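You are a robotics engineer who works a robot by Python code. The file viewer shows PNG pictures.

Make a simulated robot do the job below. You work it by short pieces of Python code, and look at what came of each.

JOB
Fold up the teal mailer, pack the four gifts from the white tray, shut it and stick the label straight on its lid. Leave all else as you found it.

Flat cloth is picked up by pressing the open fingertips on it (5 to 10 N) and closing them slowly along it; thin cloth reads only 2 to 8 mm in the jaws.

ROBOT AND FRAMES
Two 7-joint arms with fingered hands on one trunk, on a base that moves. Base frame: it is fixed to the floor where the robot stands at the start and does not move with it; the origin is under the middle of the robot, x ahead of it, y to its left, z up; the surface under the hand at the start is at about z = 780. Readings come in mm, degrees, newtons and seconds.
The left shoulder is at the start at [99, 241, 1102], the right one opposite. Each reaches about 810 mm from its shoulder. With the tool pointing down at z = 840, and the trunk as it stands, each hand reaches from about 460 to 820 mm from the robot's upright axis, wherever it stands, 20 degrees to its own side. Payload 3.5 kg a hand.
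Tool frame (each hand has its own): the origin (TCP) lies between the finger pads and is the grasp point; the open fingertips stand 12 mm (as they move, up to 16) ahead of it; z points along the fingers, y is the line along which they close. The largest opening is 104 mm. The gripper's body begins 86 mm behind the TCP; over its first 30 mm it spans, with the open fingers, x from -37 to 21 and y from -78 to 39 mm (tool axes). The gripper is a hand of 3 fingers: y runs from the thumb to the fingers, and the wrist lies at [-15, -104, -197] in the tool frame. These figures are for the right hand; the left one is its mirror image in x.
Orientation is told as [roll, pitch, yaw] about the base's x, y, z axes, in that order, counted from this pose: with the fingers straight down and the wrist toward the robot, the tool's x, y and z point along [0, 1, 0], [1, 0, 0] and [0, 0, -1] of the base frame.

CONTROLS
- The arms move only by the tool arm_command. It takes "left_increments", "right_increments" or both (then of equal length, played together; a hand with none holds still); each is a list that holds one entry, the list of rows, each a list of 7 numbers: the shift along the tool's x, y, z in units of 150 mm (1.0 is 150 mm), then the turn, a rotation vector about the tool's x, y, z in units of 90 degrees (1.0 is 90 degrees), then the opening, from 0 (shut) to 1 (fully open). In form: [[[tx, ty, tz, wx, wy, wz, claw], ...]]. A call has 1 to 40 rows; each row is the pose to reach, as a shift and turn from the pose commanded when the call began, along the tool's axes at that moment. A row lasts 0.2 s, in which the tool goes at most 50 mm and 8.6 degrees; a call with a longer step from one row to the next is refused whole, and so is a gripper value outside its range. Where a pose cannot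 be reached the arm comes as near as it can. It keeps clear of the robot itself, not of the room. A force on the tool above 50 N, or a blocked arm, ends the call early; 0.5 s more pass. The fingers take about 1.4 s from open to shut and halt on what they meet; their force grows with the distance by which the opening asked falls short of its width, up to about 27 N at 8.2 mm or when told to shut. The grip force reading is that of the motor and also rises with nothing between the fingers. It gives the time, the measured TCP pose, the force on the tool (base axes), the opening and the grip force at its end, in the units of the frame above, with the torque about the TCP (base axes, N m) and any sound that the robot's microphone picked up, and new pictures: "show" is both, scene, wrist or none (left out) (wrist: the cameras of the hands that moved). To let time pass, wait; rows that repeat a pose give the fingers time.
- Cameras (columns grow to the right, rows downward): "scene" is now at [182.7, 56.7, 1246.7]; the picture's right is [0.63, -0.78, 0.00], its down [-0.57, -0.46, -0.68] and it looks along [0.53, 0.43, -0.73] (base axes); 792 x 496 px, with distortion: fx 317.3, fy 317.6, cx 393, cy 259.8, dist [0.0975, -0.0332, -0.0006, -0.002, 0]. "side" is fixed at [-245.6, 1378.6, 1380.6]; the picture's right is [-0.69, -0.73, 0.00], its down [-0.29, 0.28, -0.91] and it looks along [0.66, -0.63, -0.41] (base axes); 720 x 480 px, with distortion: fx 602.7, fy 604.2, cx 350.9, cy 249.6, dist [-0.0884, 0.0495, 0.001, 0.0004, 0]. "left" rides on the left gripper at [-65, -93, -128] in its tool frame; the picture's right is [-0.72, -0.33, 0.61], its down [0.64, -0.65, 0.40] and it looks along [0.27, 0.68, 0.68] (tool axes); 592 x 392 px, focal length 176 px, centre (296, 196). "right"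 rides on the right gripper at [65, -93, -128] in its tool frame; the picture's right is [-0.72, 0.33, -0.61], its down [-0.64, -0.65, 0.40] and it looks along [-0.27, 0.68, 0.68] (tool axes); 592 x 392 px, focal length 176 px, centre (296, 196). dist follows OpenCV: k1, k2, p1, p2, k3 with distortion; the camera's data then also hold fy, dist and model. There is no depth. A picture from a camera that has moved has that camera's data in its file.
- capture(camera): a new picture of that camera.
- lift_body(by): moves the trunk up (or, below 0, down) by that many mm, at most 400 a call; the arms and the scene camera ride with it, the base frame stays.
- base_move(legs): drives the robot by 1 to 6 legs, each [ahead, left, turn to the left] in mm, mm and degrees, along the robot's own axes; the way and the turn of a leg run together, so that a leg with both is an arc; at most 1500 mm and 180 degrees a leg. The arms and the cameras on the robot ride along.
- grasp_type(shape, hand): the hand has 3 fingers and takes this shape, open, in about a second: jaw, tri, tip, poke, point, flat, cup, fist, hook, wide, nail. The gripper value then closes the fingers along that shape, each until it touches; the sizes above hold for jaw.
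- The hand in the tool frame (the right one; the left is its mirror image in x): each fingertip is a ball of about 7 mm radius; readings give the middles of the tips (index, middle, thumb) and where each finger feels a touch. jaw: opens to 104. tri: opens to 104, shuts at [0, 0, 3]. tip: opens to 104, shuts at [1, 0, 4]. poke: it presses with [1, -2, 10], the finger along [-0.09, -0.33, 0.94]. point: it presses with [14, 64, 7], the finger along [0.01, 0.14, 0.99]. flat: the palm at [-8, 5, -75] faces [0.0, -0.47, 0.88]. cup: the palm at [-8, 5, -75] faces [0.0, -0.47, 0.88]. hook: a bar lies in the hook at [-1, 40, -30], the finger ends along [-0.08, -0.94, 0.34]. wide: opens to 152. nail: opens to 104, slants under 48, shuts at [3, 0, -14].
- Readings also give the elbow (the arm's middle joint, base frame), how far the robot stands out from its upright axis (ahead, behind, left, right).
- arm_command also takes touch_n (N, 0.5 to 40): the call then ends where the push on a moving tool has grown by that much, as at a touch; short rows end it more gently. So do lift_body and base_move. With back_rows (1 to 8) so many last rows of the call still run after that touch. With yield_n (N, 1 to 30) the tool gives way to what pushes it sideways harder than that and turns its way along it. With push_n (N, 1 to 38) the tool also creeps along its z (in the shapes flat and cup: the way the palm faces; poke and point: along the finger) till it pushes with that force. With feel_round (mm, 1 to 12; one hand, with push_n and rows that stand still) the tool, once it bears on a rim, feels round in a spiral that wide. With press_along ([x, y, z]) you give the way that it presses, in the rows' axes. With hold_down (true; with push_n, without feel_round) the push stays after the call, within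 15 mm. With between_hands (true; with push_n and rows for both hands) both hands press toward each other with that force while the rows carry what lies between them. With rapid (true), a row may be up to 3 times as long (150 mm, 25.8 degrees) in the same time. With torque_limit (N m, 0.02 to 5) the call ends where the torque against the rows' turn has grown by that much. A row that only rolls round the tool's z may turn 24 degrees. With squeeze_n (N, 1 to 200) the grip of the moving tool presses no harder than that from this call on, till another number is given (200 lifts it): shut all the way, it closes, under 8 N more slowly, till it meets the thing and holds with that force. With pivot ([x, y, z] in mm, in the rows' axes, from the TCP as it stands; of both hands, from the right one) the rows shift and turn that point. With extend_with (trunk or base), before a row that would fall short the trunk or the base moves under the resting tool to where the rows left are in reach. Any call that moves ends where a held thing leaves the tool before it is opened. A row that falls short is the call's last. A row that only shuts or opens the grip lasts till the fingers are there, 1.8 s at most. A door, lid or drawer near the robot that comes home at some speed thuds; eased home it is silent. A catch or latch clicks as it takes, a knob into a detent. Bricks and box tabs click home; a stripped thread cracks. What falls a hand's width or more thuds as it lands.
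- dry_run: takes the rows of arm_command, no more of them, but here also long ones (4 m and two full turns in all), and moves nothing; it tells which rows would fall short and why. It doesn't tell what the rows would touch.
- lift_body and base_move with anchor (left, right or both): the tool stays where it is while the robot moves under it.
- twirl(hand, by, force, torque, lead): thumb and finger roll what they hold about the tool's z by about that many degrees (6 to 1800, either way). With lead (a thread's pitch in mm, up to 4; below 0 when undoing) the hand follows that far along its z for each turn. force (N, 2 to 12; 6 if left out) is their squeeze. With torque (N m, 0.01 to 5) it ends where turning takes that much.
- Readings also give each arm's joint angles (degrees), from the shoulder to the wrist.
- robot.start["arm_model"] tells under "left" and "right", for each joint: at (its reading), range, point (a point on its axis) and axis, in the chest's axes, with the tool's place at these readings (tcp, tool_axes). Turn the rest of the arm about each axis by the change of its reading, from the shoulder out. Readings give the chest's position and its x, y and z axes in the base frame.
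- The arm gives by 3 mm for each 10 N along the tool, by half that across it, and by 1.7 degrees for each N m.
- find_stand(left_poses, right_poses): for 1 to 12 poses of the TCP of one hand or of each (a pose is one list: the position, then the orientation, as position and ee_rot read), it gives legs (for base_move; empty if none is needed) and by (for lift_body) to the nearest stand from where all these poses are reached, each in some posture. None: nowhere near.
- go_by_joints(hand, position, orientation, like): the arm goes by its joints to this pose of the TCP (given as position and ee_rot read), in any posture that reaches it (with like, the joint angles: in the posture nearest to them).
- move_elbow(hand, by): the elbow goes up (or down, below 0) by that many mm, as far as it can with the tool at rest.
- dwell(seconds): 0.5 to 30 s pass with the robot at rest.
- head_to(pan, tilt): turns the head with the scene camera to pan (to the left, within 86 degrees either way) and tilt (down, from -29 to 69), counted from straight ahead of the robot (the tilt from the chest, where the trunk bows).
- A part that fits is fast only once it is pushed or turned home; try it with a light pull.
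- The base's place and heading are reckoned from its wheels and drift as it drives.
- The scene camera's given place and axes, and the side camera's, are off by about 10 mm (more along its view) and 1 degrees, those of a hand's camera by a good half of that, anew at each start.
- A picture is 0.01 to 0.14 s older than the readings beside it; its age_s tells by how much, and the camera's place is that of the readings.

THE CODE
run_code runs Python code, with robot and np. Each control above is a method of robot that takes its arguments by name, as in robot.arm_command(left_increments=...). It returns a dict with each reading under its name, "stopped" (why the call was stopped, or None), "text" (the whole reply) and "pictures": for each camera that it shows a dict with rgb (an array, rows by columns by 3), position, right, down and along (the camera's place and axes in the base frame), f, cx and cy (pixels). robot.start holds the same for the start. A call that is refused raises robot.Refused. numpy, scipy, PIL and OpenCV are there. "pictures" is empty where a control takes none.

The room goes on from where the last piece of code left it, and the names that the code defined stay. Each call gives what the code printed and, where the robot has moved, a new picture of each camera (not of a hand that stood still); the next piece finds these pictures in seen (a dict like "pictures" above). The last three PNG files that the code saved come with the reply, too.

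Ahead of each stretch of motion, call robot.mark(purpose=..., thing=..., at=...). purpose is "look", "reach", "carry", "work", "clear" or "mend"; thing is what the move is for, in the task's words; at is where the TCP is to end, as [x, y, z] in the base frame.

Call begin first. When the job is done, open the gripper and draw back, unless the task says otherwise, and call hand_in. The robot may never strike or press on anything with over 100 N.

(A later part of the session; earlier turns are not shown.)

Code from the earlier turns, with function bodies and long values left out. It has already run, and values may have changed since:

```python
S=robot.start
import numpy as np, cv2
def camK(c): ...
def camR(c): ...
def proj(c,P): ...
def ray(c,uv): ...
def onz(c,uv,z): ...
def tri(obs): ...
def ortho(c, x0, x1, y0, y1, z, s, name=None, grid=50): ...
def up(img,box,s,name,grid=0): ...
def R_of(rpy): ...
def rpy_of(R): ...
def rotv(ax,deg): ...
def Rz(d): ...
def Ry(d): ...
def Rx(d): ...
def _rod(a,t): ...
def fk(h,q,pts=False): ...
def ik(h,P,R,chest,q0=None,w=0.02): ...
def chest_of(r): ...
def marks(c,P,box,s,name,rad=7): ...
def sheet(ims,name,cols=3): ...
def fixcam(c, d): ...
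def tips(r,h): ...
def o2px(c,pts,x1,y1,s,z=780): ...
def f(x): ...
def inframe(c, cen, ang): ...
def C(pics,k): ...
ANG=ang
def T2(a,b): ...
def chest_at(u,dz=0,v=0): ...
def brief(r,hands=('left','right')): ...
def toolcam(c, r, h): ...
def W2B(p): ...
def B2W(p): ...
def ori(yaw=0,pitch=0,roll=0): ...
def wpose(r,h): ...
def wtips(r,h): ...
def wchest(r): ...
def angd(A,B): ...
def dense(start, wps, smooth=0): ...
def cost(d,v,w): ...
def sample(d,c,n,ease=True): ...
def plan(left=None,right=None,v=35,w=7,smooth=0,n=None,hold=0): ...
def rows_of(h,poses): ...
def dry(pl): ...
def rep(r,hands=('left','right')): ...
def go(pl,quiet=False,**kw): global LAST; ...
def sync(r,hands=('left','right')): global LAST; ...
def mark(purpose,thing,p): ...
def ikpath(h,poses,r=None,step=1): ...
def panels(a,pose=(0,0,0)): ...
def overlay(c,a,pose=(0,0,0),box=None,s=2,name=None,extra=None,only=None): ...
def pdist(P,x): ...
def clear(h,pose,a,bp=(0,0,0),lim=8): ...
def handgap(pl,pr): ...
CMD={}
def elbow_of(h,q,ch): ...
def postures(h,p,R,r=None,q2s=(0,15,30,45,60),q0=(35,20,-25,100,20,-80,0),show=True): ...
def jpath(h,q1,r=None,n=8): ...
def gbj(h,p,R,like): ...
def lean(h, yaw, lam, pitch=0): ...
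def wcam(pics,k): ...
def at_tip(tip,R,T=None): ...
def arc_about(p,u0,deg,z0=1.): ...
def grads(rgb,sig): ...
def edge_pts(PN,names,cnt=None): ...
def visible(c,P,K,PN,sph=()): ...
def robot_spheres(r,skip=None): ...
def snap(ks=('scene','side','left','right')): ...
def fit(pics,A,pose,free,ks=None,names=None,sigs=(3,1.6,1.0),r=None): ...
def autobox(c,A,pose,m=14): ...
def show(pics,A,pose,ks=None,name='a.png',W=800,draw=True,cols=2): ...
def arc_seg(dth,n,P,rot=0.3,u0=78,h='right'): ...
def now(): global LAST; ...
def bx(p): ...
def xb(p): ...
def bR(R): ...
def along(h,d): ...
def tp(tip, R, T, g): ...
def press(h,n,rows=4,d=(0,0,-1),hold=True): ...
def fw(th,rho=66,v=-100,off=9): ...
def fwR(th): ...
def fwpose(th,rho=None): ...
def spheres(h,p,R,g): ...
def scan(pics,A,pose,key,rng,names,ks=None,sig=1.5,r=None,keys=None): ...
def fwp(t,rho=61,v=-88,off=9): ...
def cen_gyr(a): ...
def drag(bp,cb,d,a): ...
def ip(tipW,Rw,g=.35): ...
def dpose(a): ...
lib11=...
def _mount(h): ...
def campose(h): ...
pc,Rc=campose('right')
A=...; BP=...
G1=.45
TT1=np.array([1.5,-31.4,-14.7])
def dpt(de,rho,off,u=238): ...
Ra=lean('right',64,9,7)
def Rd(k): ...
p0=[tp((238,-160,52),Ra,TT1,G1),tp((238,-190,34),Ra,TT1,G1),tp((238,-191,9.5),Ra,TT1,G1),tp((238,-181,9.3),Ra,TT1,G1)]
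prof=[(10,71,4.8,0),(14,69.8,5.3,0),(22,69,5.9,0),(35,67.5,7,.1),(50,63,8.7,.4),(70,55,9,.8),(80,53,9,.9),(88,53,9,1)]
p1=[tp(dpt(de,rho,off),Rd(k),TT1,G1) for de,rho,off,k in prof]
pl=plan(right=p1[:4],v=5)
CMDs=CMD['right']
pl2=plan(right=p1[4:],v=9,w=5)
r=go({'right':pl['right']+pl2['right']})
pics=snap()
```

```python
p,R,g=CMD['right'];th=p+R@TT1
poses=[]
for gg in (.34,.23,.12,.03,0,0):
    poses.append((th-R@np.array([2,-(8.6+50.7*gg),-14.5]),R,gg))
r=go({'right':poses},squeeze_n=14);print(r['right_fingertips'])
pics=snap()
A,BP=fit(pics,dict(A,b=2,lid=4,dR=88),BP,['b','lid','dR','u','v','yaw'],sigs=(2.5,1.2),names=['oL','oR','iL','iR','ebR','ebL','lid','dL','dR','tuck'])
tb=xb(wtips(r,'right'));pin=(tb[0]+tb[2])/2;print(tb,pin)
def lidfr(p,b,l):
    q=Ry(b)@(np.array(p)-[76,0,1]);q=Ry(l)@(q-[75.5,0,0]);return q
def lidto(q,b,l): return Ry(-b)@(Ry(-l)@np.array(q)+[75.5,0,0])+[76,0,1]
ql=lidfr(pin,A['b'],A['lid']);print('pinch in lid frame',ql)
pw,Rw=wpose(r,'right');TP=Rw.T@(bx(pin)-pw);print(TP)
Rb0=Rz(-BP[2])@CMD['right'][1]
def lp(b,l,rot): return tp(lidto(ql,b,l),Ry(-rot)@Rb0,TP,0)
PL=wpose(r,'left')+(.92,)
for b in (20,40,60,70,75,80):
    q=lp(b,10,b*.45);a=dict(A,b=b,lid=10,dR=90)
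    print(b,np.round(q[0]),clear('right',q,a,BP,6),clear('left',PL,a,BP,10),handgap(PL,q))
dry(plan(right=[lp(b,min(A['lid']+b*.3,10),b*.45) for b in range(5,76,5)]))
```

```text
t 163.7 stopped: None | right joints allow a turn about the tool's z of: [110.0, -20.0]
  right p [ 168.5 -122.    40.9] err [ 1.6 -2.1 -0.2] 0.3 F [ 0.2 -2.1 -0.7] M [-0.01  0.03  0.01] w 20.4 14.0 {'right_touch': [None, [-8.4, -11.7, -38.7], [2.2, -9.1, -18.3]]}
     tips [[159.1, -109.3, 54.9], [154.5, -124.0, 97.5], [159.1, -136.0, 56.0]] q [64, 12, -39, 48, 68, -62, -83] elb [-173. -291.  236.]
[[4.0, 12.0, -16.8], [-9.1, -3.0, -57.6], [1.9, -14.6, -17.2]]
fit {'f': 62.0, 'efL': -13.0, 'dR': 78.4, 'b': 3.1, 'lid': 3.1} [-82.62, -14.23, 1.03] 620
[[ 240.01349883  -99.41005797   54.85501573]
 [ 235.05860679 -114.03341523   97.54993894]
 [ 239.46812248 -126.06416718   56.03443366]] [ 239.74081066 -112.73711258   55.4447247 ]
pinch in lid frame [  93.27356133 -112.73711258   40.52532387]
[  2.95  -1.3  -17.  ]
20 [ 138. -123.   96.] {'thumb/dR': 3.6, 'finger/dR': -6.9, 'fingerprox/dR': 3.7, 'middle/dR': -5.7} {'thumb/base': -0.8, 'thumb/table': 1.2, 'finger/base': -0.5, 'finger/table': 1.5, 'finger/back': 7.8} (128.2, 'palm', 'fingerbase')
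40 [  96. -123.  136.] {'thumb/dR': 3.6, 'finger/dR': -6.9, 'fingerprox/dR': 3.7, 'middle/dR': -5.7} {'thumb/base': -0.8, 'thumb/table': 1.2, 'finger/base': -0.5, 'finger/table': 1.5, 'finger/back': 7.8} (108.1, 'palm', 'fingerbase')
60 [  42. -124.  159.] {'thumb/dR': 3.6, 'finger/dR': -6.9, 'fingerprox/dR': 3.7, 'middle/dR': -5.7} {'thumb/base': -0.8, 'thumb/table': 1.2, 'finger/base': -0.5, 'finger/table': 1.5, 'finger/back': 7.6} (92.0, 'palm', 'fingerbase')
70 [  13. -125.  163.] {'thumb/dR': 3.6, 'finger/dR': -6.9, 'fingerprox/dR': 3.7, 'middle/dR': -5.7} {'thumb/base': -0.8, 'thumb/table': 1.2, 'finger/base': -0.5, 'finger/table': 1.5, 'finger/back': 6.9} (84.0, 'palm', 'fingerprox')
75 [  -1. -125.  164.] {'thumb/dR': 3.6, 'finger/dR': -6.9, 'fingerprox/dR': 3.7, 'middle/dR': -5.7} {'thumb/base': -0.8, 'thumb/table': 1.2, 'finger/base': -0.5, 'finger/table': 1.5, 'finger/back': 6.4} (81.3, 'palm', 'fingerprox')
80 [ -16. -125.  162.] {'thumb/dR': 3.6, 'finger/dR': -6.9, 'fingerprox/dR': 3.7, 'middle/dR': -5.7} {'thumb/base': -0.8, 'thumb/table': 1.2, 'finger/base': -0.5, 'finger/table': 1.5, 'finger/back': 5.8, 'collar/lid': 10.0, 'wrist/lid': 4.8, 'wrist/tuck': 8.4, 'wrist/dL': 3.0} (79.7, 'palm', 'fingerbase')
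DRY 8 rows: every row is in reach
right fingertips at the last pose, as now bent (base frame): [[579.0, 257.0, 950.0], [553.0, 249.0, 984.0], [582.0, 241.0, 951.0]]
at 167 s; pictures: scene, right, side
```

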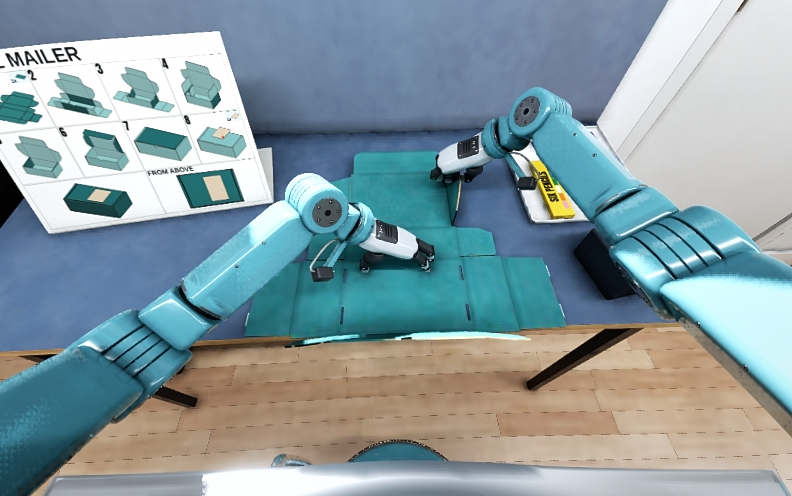

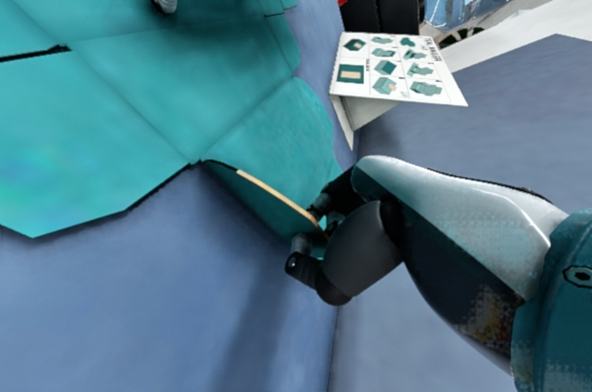

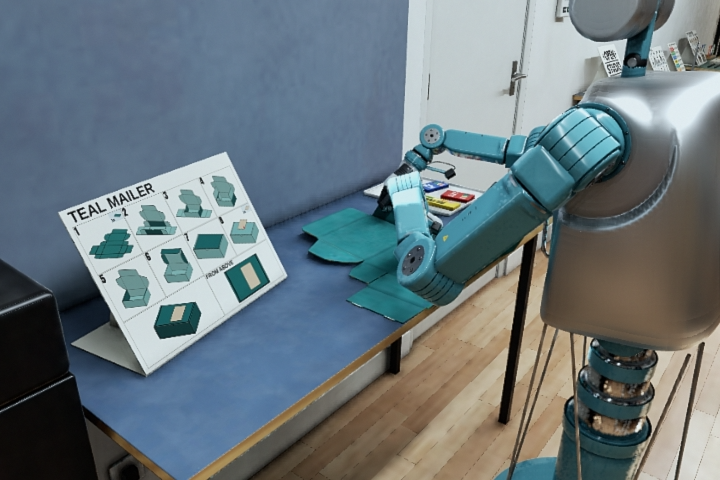

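```python
overlay(wcam(pics,'right'),A,BP,box=(250,160,380,310),s=7,name='a.png',extra=wtips(LAST,'right'))
up(pics['right']['rgb'],(250,160,380,310),7,'b.png')
up(pics['scene']['rgb'],(415,130,505,235),9,'c.png')
```

```text
at 167 s; pictures: a.png, b.png, c.png
```

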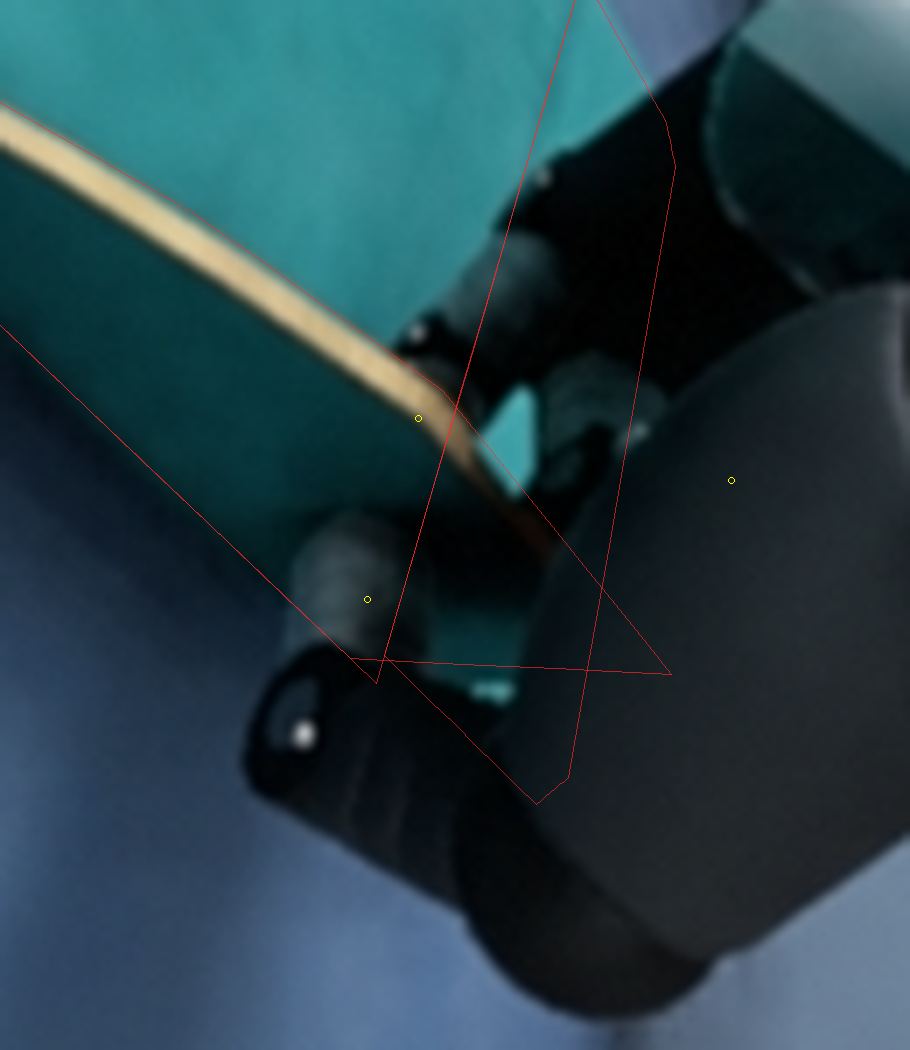

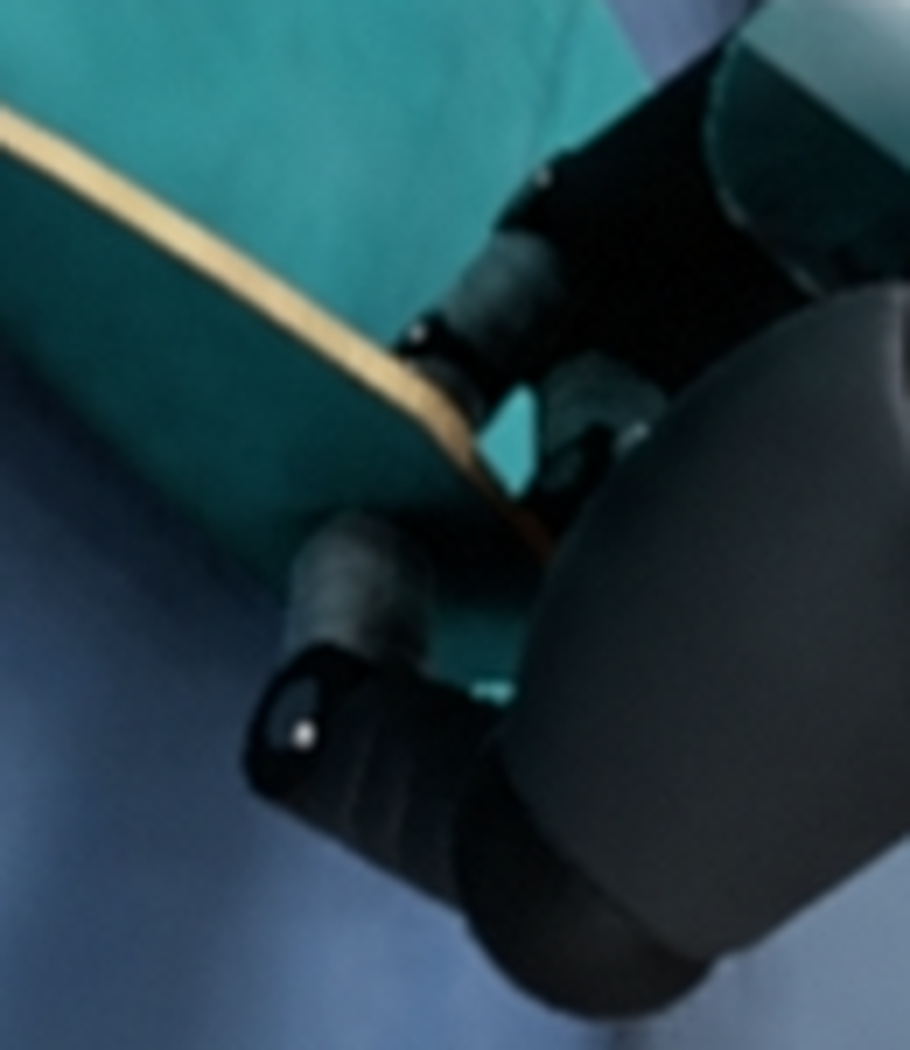

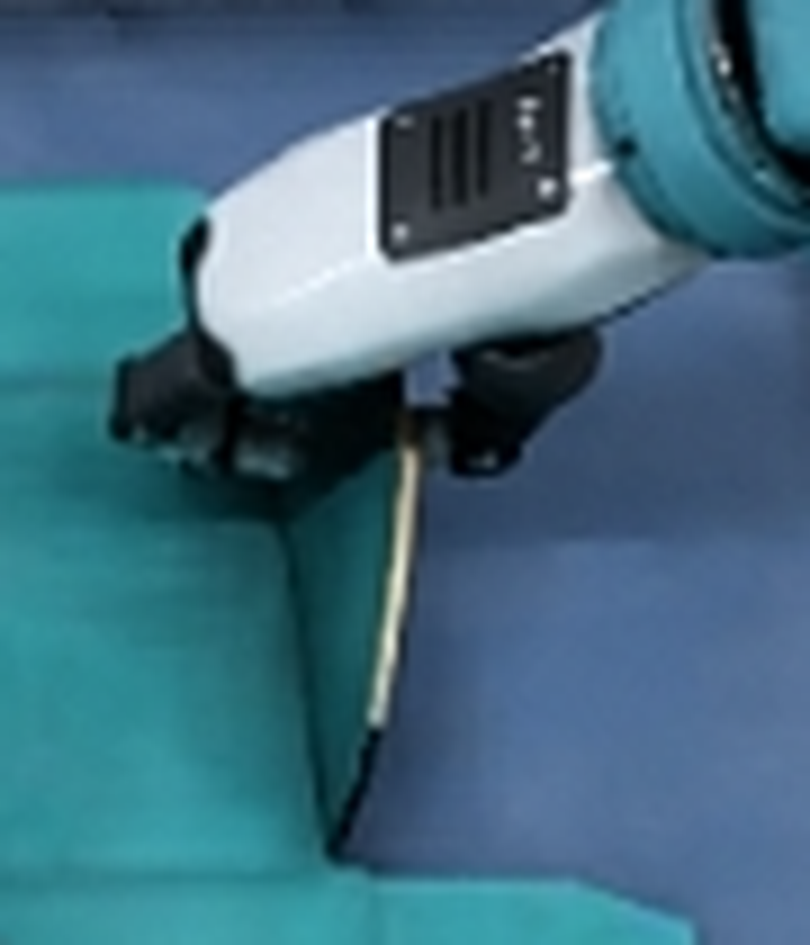

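```python
p,R,g=CMD['right'];upv=bR(np.eye(3))@np.array([0,0,1.])
r=go({'right':[(p+upv*3,R,0),(p+upv*7,R,0),(p+upv*7,R,0),(p+upv*7,R,0)]},squeeze_n=24);print(r['right_fingertips'])
pics=snap()
up(pics['right']['rgb'],(250,160,380,310),5,'b.png')
```

```text
t 170.2 stopped: None | right joints allow a turn about the tool's z of: [110.0, -20.0]
  right p [ 165.8 -121.3   46.1] err [-1.  -1.4 -2. ] 0.4 F [-2.4 -1.8 -1.9] M [ 0.01 -0.01  0.07] w 2.8 23.9 {'right_mean force': [-2.05, -2.65, -1.48], 'right_touch': [[0.3, -2.8, -12.0], [-8.6, -9.0, -37.0], [3.0, -7.3, -15.9]]}
     tips [[155.1, -117.7, 59.7], [151.5, -120.8, 102.3], [156.9, -130.9, 59.7]] q [65, 13, -39, 49, 68, -63, -82] elb [-173. -294.  236.]
[[4.8, 2.9, -16.8], [-8.6, -0.5, -57.3], [2.4, -10.2, -15.7]]
at 172 s; pictures: scene, right, side, b.png
```

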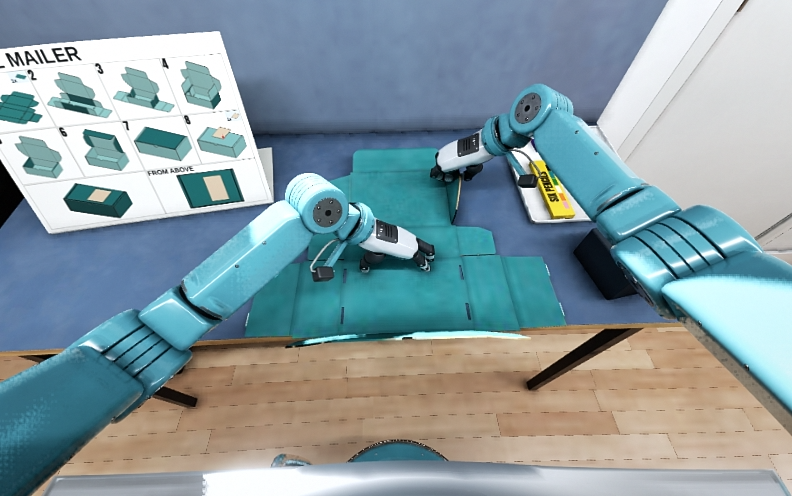

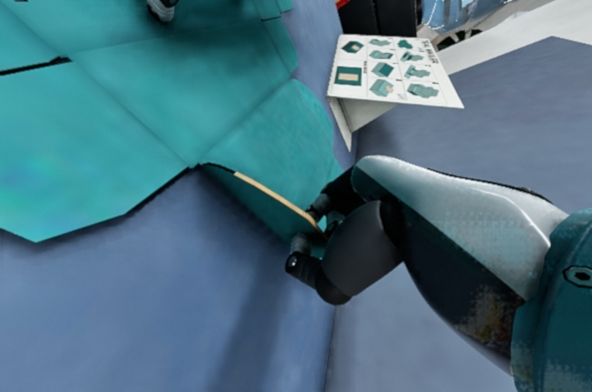

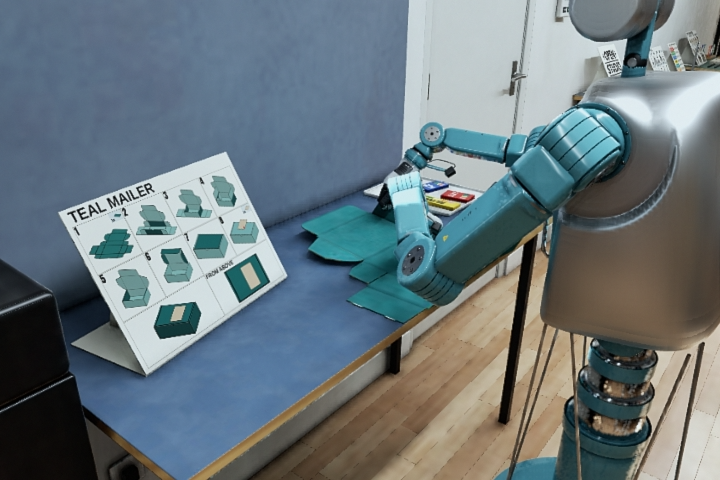

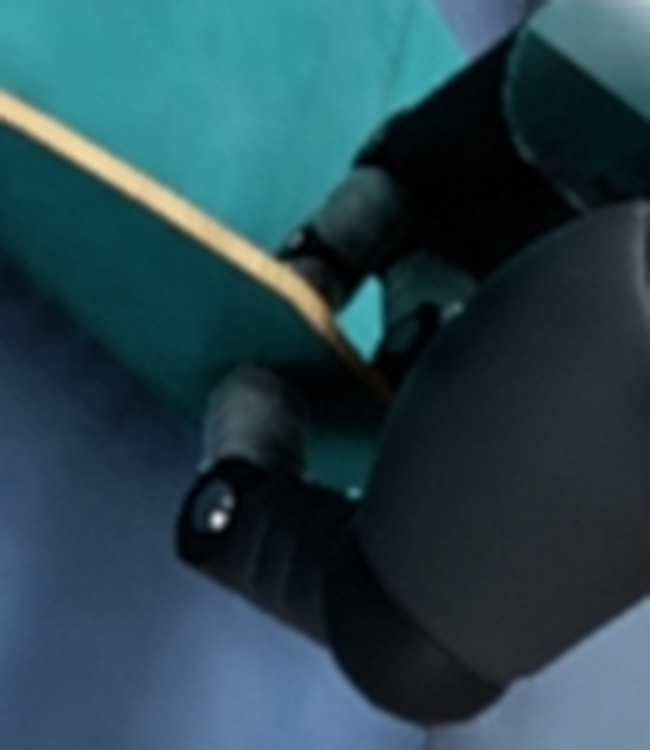

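```python
A,BP=fit(pics,A,BP,['b','lid','dR','u','v','yaw'],sigs=(2,1.2),names=['oL','oR','iL','iR','ebR','ebL','lid','dL','dR','tuck'])
tb=xb(wtips(r,'right'));pin=(tb[0]+tb[2])/2
ql=lidfr(pin,A['b'],A['lid']);print('pinch in lid frame',ql)
pw,Rw=wpose(r,'right');TP=Rw.T@(bx(pin)-pw);Rb0=Rz(-BP[2])@CMD['right'][1];s0=A['b']+A['lid'];b0=A['b'];l0=A['lid']
def lp(b):
    l=l0+(11-l0)*min((b-b0)/35,1);return tp(lidto(ql,b,l),Ry(-(b+l-s0)*.93)@Rb0,TP,0),l
for b in (20,40,60,70,76):
    q,l=lp(b);a=dict(A,b=b,lid=l)
    print(b,np.round(q[0]),{k:v for k,v in clear('right',q,a,BP,8).items() if 'dR' not in k},clear('left',PL,a,BP,10),handgap(PL,q))
pl=plan(right=[lp(b)[0] for b in np.linspace(b0+3,76,16)],v=16,w=5,hold=1);d=dry(pl);ikpath('right',pl['right'],step=4)
if 'every row' in d['text']:
    mark('work','teal mailer back wall',pl['right'][-1][0])
    r=go(pl);rep(r,('left',))
    pics=snap()
    A,BP=fit(pics,dict(A,b=74,lid=12),BP,['b','lid','u','v','yaw'],sigs=(4,2,1.2),names=['oL','oR','iL','iR','ebR','ebL','lid','dL','dR','tuck'])
    show(pics,A,BP)
```

```text
fit {'f': 62.0, 'efL': -13.0, 'dR': 78.9, 'b': 4.5, 'lid': 3.4} [-80.99, -15.18, 1.29] 615
pinch in lid frame [  89.65026165 -114.4194636    40.83350045]
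20 [ 144. -122.   94.] {} {'thumb/base': -0.8, 'thumb/table': 1.2, 'finger/base': -0.5, 'finger/table': 1.5, 'finger/back': 9.3} (122.2, 'fingerbase', 'fingerbase')
40 [  96. -123.  141.] {} {'thumb/base': -0.8, 'thumb/table': 1.2, 'finger/base': -0.5, 'finger/table': 1.5, 'finger/back': 9.3} (87.8, 'palm', 'fingerbase')
60 [  43. -124.  166.] {} {'thumb/base': -0.8, 'thumb/table': 1.2, 'finger/base': -0.5, 'finger/table': 1.5, 'finger/back': 9.2} (69.0, 'palm', 'fingerbase')
70 [  13. -125.  171.] {} {'thumb/base': -0.8, 'thumb/table': 1.2, 'finger/base': -0.5, 'finger/table': 1.5, 'finger/back': 8.6} (66.0, 'palm', 'fingerbase')
76 [  -4. -125.  172.] {} {'thumb/base': -0.8, 'thumb/table': 1.2, 'finger/base': -0.5, 'finger/table': 1.5, 'finger/back': 8.0} (66.1, 'palm', 'fingerbase')
DRY 17 rows: every row is in reach
right fingertips at the last pose, as now bent (base frame): [[576.0, 256.0, 946.0], [535.0, 246.0, 955.0], [579.0, 241.0, 948.0]]
0 [ 164. -121.   54.] [ 62.  15. -39.  56.  66. -61. -79.] 0.0
4 [ 136. -122.  105.] [ 49.  25. -37.  89.  54. -52. -70.] 0.0
8 [  91. -123.  144.] [ 33.  30. -32. 110.  38. -39. -68.] 0.0
12 [  34. -124.  168.] [ 14.  31. -27. 122.  23. -21. -74.] 0.0
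16 [  -4. -125.  172.] [  4.  31. -26. 123.  16.  -4. -80.] 0.0
t 177.5 stopped: None | right joints allow a turn about the tool's z of: [130.0, -160.0]
  right p [  -4.6 -125.9  175.2] err [-0.1 -0.7  3.6] 0.4 F [ 1.9 -0.7  2.4] M [-0.09 -0.04  0.03] w 1.5 24.0 {'right_touch': [[0.0, -1.5, -11.2], [-8.6, -9.1, -37.2], [2.8, -6.1, -15.5]]}
     tips [[-20.1, -121.2, 169.5], [-64.3, -128.7, 177.1], [-19.9, -135.7, 170.1]] q [4, 32, -26, 123, 10, -4, -74] elb [-428. -389.  123.]
t 177.5 stopped: None | right joints allow a turn about the tool's z of: [130.0, -160.0]
  left p [-31.1   0.9  12.7] err [1.2 1.1 0.6] 0.6 F [ 0.6  1.7 23.4] M [ 0.36 -0.01 -0.04] w 91.3 0.1 {'left_still pressing with': 22, 'left_touch': [None, [6.7, 62.4, 11.5], [-5.3, -66.0, 6.7]]}
     tips [[-34.4, -58.0, 10.1], [-17.9, -57.9, 11.9], [-33.6, 60.4, 11.1]] q [44, 16, -48, 93, 55, -70, -43] elb [-242.  303.  157.]
fit {'f': 62.0, 'efL': -13.0, 'dR': 78.9, 'b': 75.1, 'lid': 10.1} [-82.08, -14.27, 1.68] 559
at 179 s; pictures: scene, right, side, a.png
```

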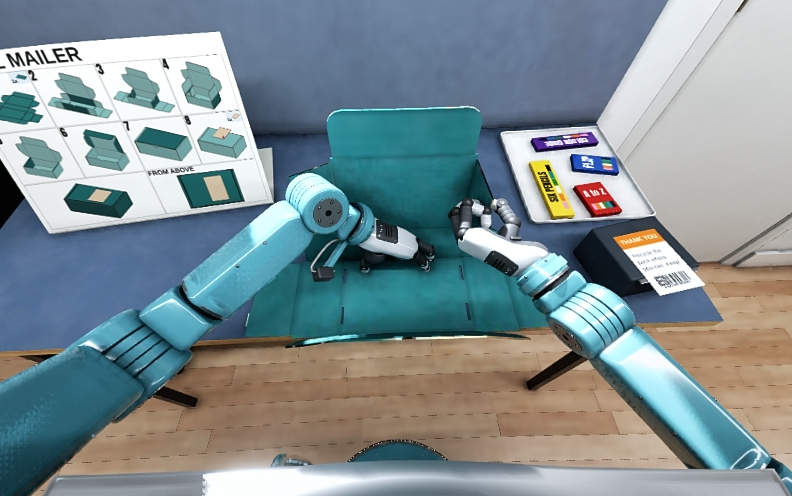

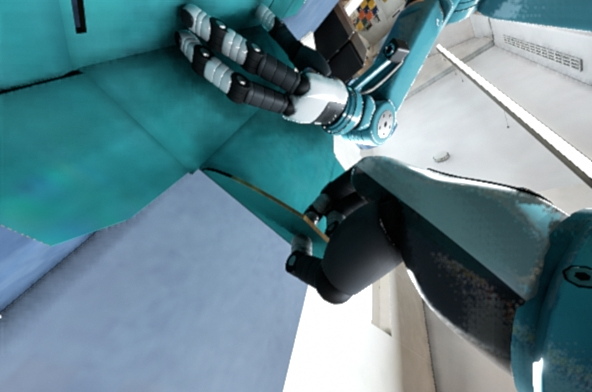

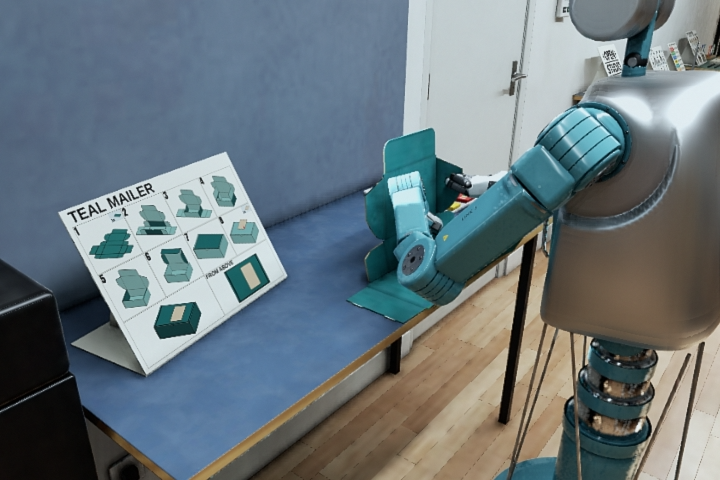

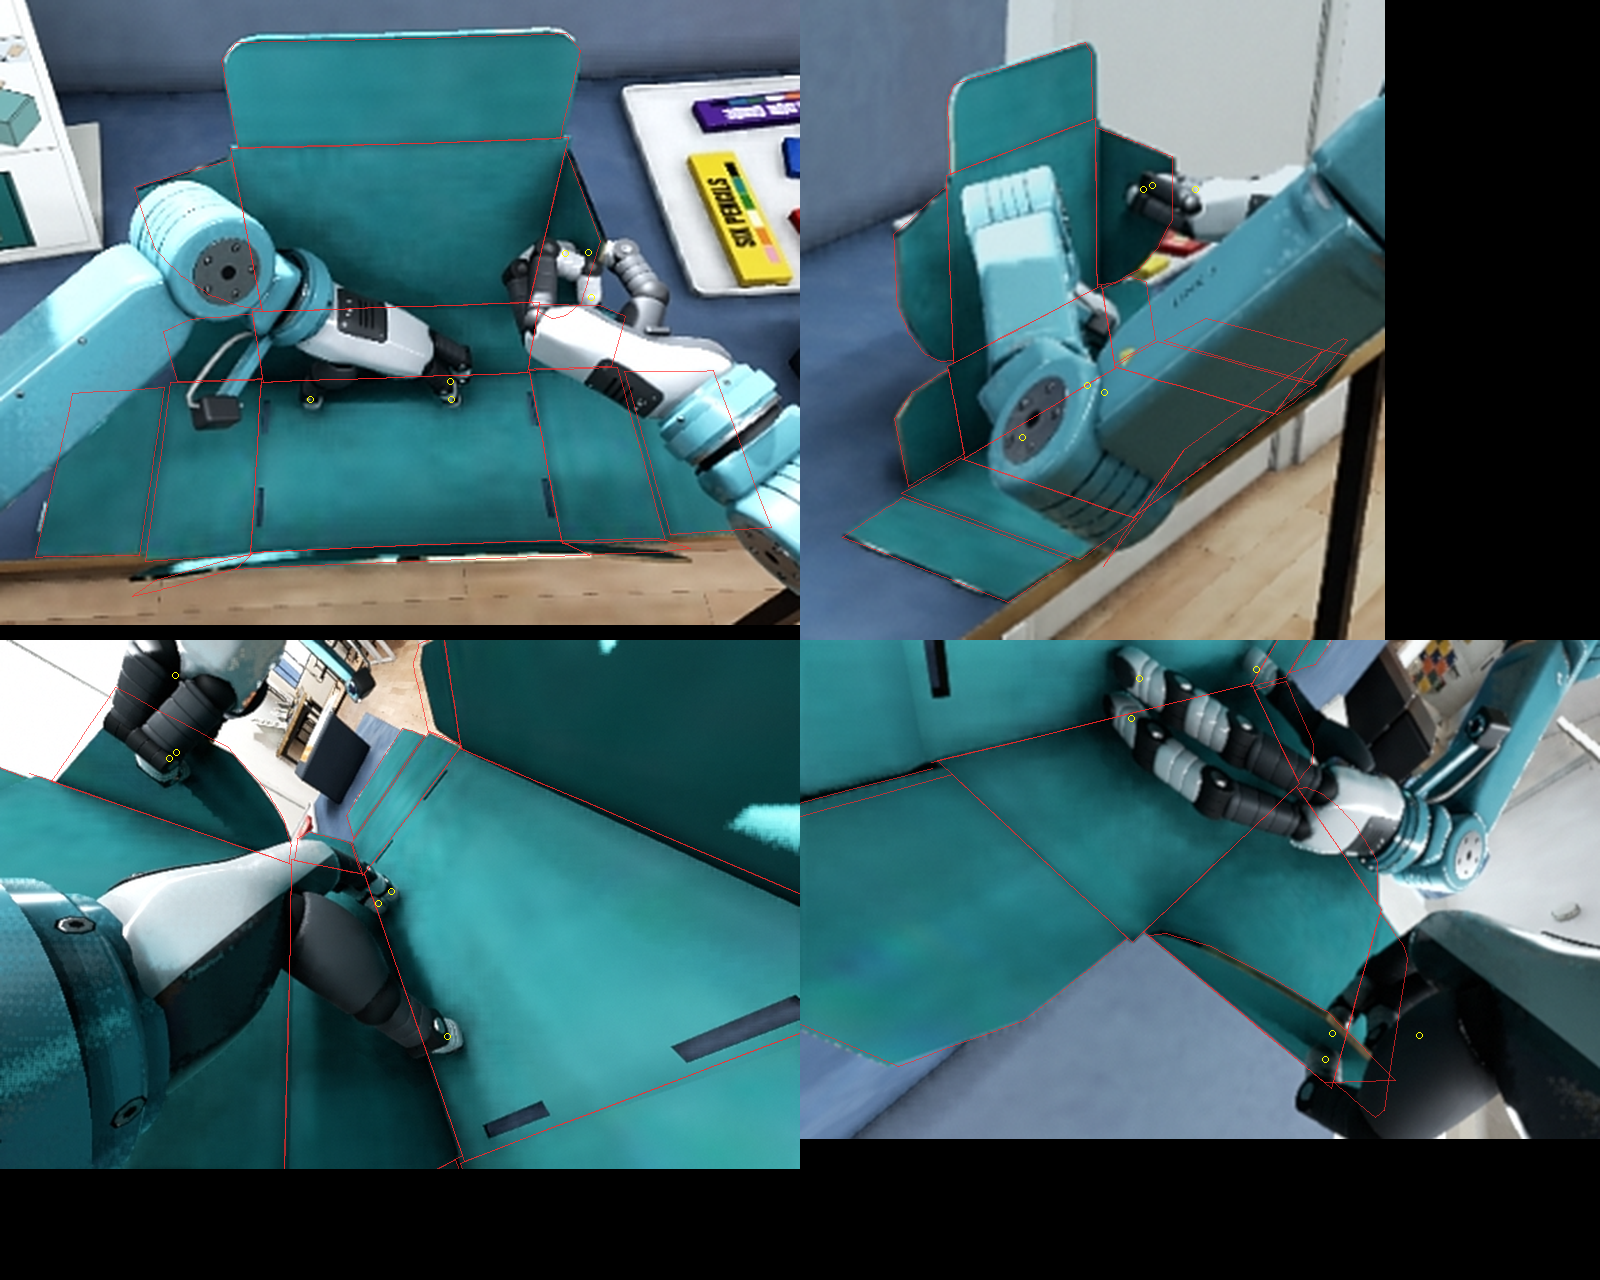

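```python
def lq(b,l): return tp(lidto(ql,b,l),Ry(-(b+l-s0)*.93)@Rb0,TP,0)
down=[lq(b,11-11*(76-b)/43) for b in (70,62,54,46,40,35)]
pe,Re,_=down[-1];out=bR(np.eye(3))@np.array([0,-1.,0]);nl=bR(Ry(-36))@np.array([0,0,1.])
rel=[(pe+out*14,Re,.25),(pe+out*26-nl*3,Re,.45),(pe+out*32+nl*35,Re,.5),(pe+out*60+nl*55,Re,.6)]
for q in rel: print(clear('right',q,dict(A,b=33,lid=0,dR=39),BP,6))
mark('clear','teal mailer back wall',rel[-1][0])
r=go(plan(right=down,v=24,w=7),quiet=True);rep(r,('right',))
r=go(plan(right=rel,v=16,smooth=6),squeeze_n=200)
pics=snap()
A,BP=fit(pics,dict(A,b=30,lid=-2,dR=39),BP,['b','lid','dR'],sigs=(5,2.5,1.2),names=['ebR','ebL','lid','dL','dR','tuck'])
show(pics,A,BP)
```

```text
{'thumb/dR': -2.1, 'thumbprox/dR': -1.1}
{'thumb/dR': 0.4}
{}
{}
t 181.7 stopped: None | right joints allow a turn about the tool's z of: [60.0, -210.0]
  right p [ 123.1 -122.7  122.8] err [ 0.1 -2.7  1.1] 0.4 F [ 0.6 -2.8  1.6] M [-0.06  0.02  0.07] w 0.9 24.0 {'right_touch': [[0.1, -1.7, -11.6], [-8.6, -7.2, -36.0], [1.3, -6.6, -15.3]]}
     tips [[108.3, -118.8, 129.2], [84.2, -123.1, 168.9], [110.6, -133.0, 129.8]] q [48, 30, -40, 96, 53, -48, -66] elb [-242. -379.  191.]
t 184.1 stopped: None | right joints allow a turn about the tool's z of: [80.0, -220.0]
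  right p [  92.5 -181.   166.3] err [-0.  -0.1  0.1] 0.2 F [0.7 0.7 0.9] M [ 0.02 -0.   -0.01] w 60.6 0.0 
     tips [[91.1, -142.8, 170.6], [63.2, -184.6, 204.1], [86.6, -218.8, 168.2]] q [47, 42, -34, 106, 62, -52, -65] elb [-272. -432.  217.]
fit {'f': 62.0, 'efL': -13.0, 'dR': 48.1, 'b': 26.9, 'lid': 3.6} [-82.08, -14.27, 1.68] 377
at 185 s; pictures: scene, right, side, a.png
```

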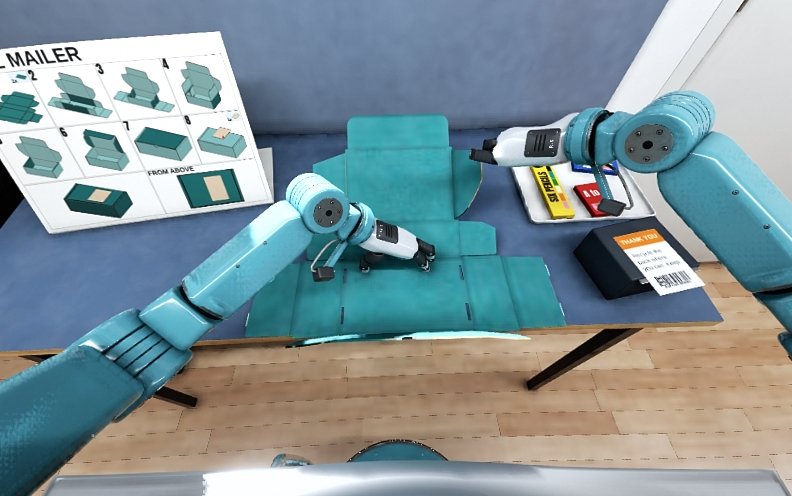

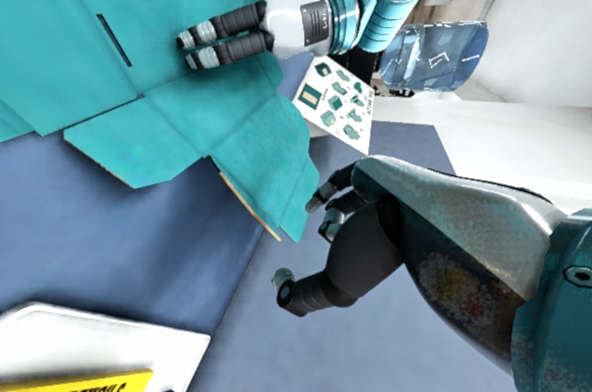

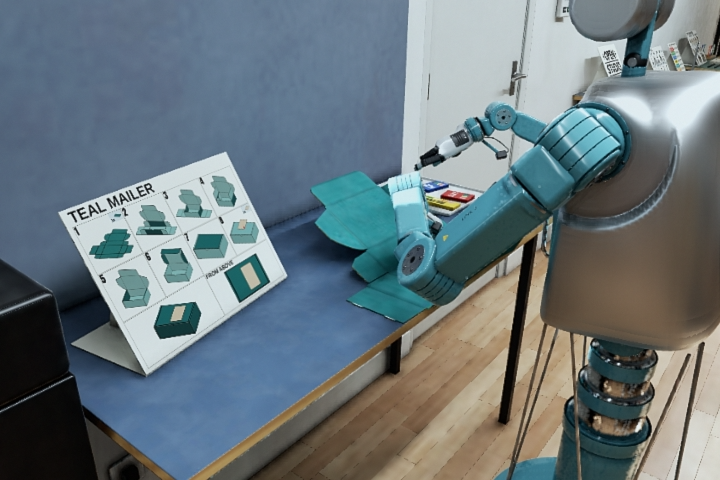

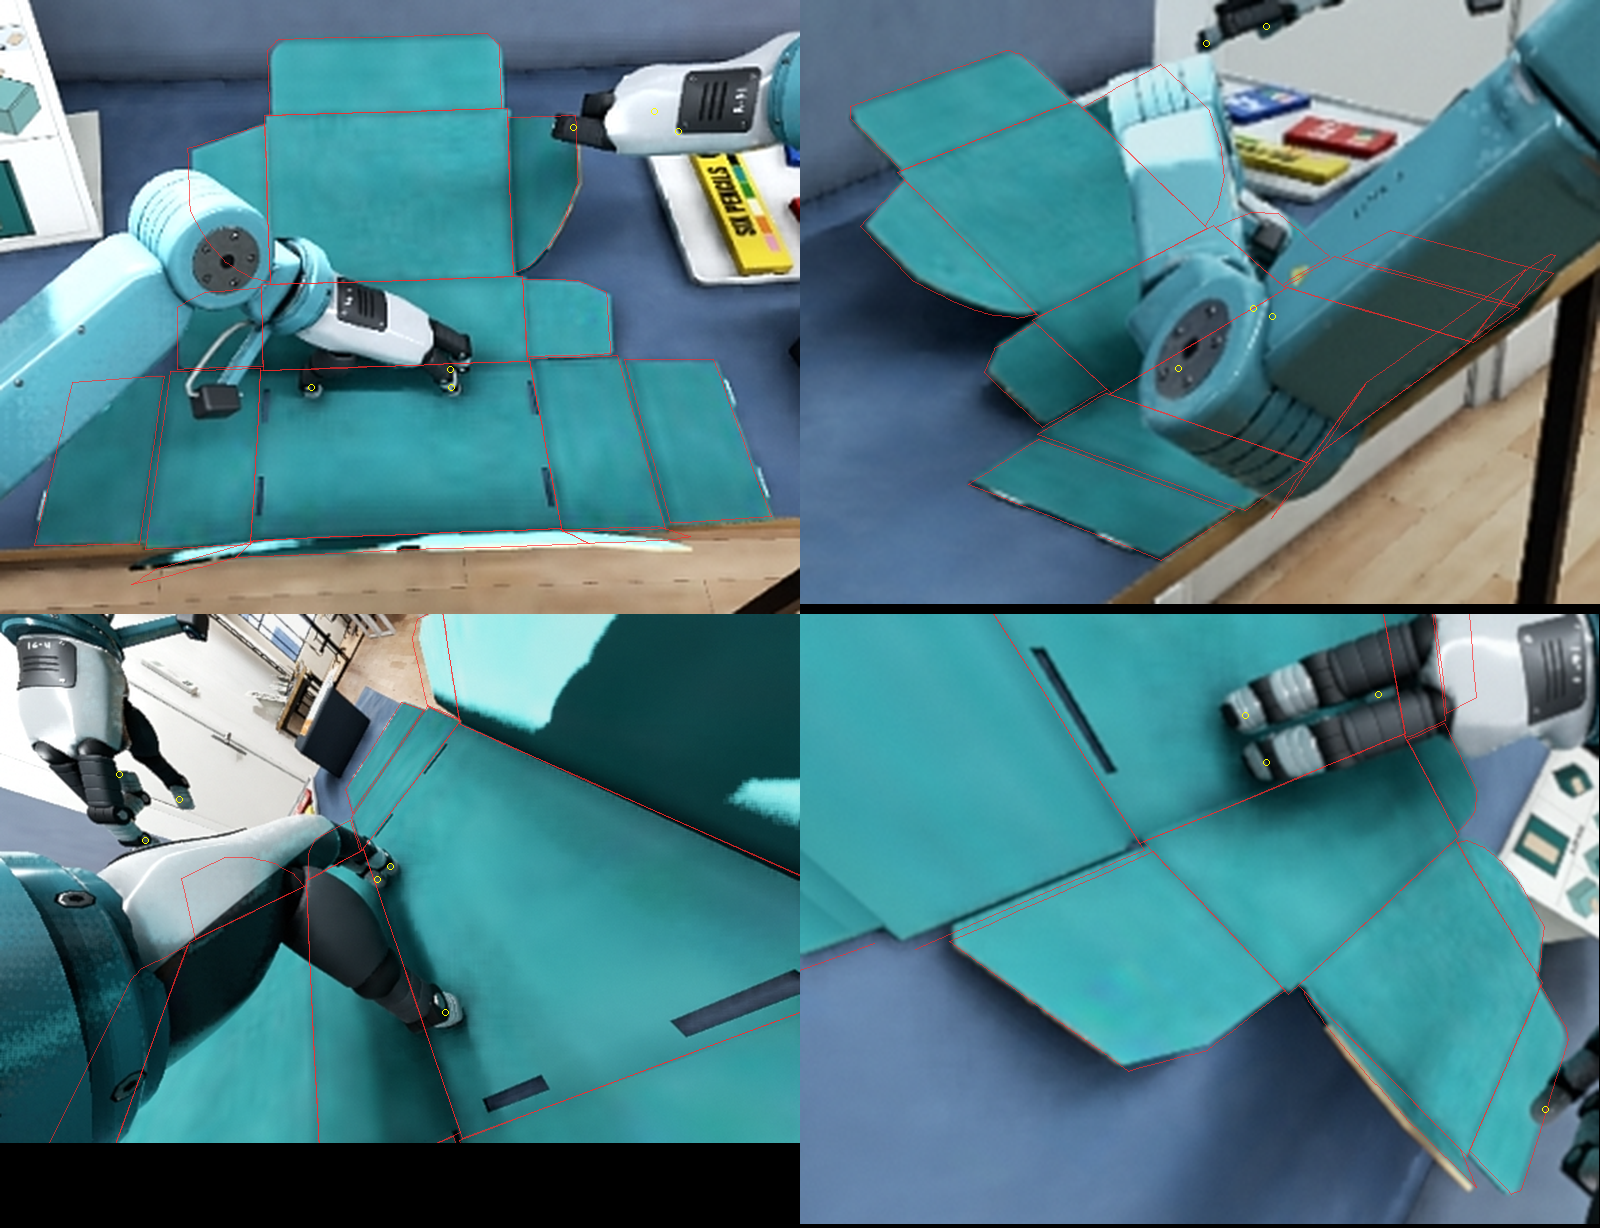

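```python
import os,glob,time
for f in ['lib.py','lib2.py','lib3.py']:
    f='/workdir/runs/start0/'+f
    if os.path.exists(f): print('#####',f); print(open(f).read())
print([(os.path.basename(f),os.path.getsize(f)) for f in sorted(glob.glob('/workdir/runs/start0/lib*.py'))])
```

```text
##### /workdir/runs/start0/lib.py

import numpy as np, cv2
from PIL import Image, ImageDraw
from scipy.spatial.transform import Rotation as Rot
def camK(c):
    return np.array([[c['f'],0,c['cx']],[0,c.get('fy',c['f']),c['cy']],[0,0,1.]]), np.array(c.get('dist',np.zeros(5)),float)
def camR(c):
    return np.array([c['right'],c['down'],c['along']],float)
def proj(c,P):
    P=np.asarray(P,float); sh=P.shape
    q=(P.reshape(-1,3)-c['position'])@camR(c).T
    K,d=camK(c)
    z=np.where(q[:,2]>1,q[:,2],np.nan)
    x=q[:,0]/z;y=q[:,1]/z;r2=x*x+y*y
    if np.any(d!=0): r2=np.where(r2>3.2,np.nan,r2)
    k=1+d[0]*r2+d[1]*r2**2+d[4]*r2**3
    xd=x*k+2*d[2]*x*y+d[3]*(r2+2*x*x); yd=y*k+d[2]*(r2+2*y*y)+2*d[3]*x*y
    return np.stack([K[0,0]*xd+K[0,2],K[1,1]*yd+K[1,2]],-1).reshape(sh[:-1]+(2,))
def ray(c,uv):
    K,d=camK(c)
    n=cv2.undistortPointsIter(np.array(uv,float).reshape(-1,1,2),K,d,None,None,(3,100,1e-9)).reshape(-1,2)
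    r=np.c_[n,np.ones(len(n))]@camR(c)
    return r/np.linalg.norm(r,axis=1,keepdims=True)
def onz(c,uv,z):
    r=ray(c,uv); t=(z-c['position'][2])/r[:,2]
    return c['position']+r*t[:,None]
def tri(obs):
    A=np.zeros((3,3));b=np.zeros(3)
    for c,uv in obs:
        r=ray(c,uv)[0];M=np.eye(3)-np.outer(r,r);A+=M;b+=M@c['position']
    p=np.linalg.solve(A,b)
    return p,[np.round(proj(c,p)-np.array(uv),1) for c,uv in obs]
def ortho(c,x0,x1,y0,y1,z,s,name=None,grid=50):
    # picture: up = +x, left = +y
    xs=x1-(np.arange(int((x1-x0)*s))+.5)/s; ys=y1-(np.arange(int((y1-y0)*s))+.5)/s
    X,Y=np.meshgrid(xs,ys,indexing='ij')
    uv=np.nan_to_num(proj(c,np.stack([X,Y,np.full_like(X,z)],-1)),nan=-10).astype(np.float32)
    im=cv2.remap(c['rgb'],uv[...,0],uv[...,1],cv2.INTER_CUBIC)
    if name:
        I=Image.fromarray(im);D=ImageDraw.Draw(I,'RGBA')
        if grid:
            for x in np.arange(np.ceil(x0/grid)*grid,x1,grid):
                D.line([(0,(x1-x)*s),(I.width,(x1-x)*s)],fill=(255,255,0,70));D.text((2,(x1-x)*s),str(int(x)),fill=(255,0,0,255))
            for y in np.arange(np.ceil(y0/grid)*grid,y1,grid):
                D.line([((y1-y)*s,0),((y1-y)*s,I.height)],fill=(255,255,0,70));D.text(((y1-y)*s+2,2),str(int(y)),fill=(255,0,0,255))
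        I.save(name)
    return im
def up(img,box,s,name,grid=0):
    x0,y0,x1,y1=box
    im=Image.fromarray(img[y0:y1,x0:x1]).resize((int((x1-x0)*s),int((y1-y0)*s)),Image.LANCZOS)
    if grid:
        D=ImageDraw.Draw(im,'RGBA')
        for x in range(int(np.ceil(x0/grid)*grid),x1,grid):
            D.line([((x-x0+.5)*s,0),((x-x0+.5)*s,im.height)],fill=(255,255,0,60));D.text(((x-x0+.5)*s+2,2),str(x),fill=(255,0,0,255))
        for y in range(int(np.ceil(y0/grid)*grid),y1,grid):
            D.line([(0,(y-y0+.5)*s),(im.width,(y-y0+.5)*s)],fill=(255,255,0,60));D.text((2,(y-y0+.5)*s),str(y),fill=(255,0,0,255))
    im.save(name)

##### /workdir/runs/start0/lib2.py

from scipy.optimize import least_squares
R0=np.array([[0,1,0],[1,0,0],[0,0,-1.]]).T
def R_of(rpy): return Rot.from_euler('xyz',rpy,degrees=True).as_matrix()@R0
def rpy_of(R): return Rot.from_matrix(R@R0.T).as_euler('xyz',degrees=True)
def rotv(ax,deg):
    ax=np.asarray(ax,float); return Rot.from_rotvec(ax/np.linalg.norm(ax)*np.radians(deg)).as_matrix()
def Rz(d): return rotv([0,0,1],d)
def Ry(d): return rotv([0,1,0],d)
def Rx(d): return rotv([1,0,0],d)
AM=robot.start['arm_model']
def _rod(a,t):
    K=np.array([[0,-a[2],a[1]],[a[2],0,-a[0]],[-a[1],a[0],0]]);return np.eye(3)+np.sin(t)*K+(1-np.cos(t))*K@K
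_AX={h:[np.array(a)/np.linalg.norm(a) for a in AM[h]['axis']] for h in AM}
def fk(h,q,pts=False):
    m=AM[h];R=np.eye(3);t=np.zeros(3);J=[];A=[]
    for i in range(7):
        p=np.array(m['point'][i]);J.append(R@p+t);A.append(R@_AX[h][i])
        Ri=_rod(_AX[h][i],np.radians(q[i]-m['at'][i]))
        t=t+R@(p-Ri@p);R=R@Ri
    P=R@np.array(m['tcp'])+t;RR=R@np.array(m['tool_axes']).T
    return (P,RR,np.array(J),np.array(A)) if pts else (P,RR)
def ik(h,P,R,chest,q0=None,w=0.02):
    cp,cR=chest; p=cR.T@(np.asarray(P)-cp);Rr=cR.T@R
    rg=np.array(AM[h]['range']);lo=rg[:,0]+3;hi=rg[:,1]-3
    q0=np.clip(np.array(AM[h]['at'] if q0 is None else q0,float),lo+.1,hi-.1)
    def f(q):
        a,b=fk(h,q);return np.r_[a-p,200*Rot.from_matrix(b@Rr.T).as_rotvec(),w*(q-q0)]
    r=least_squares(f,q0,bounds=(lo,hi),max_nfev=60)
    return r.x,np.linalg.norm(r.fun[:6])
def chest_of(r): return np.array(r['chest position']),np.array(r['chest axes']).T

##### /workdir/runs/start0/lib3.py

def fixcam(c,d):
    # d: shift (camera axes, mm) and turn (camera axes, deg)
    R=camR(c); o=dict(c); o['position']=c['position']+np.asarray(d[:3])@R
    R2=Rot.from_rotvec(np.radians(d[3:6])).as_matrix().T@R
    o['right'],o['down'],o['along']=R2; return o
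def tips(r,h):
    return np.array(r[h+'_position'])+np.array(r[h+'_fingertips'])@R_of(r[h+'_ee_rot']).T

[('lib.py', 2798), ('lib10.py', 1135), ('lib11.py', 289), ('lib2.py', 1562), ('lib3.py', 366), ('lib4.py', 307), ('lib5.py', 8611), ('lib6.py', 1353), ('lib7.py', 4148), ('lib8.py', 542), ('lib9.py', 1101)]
at 185 s; pictures: none, as the robot has not moved
```

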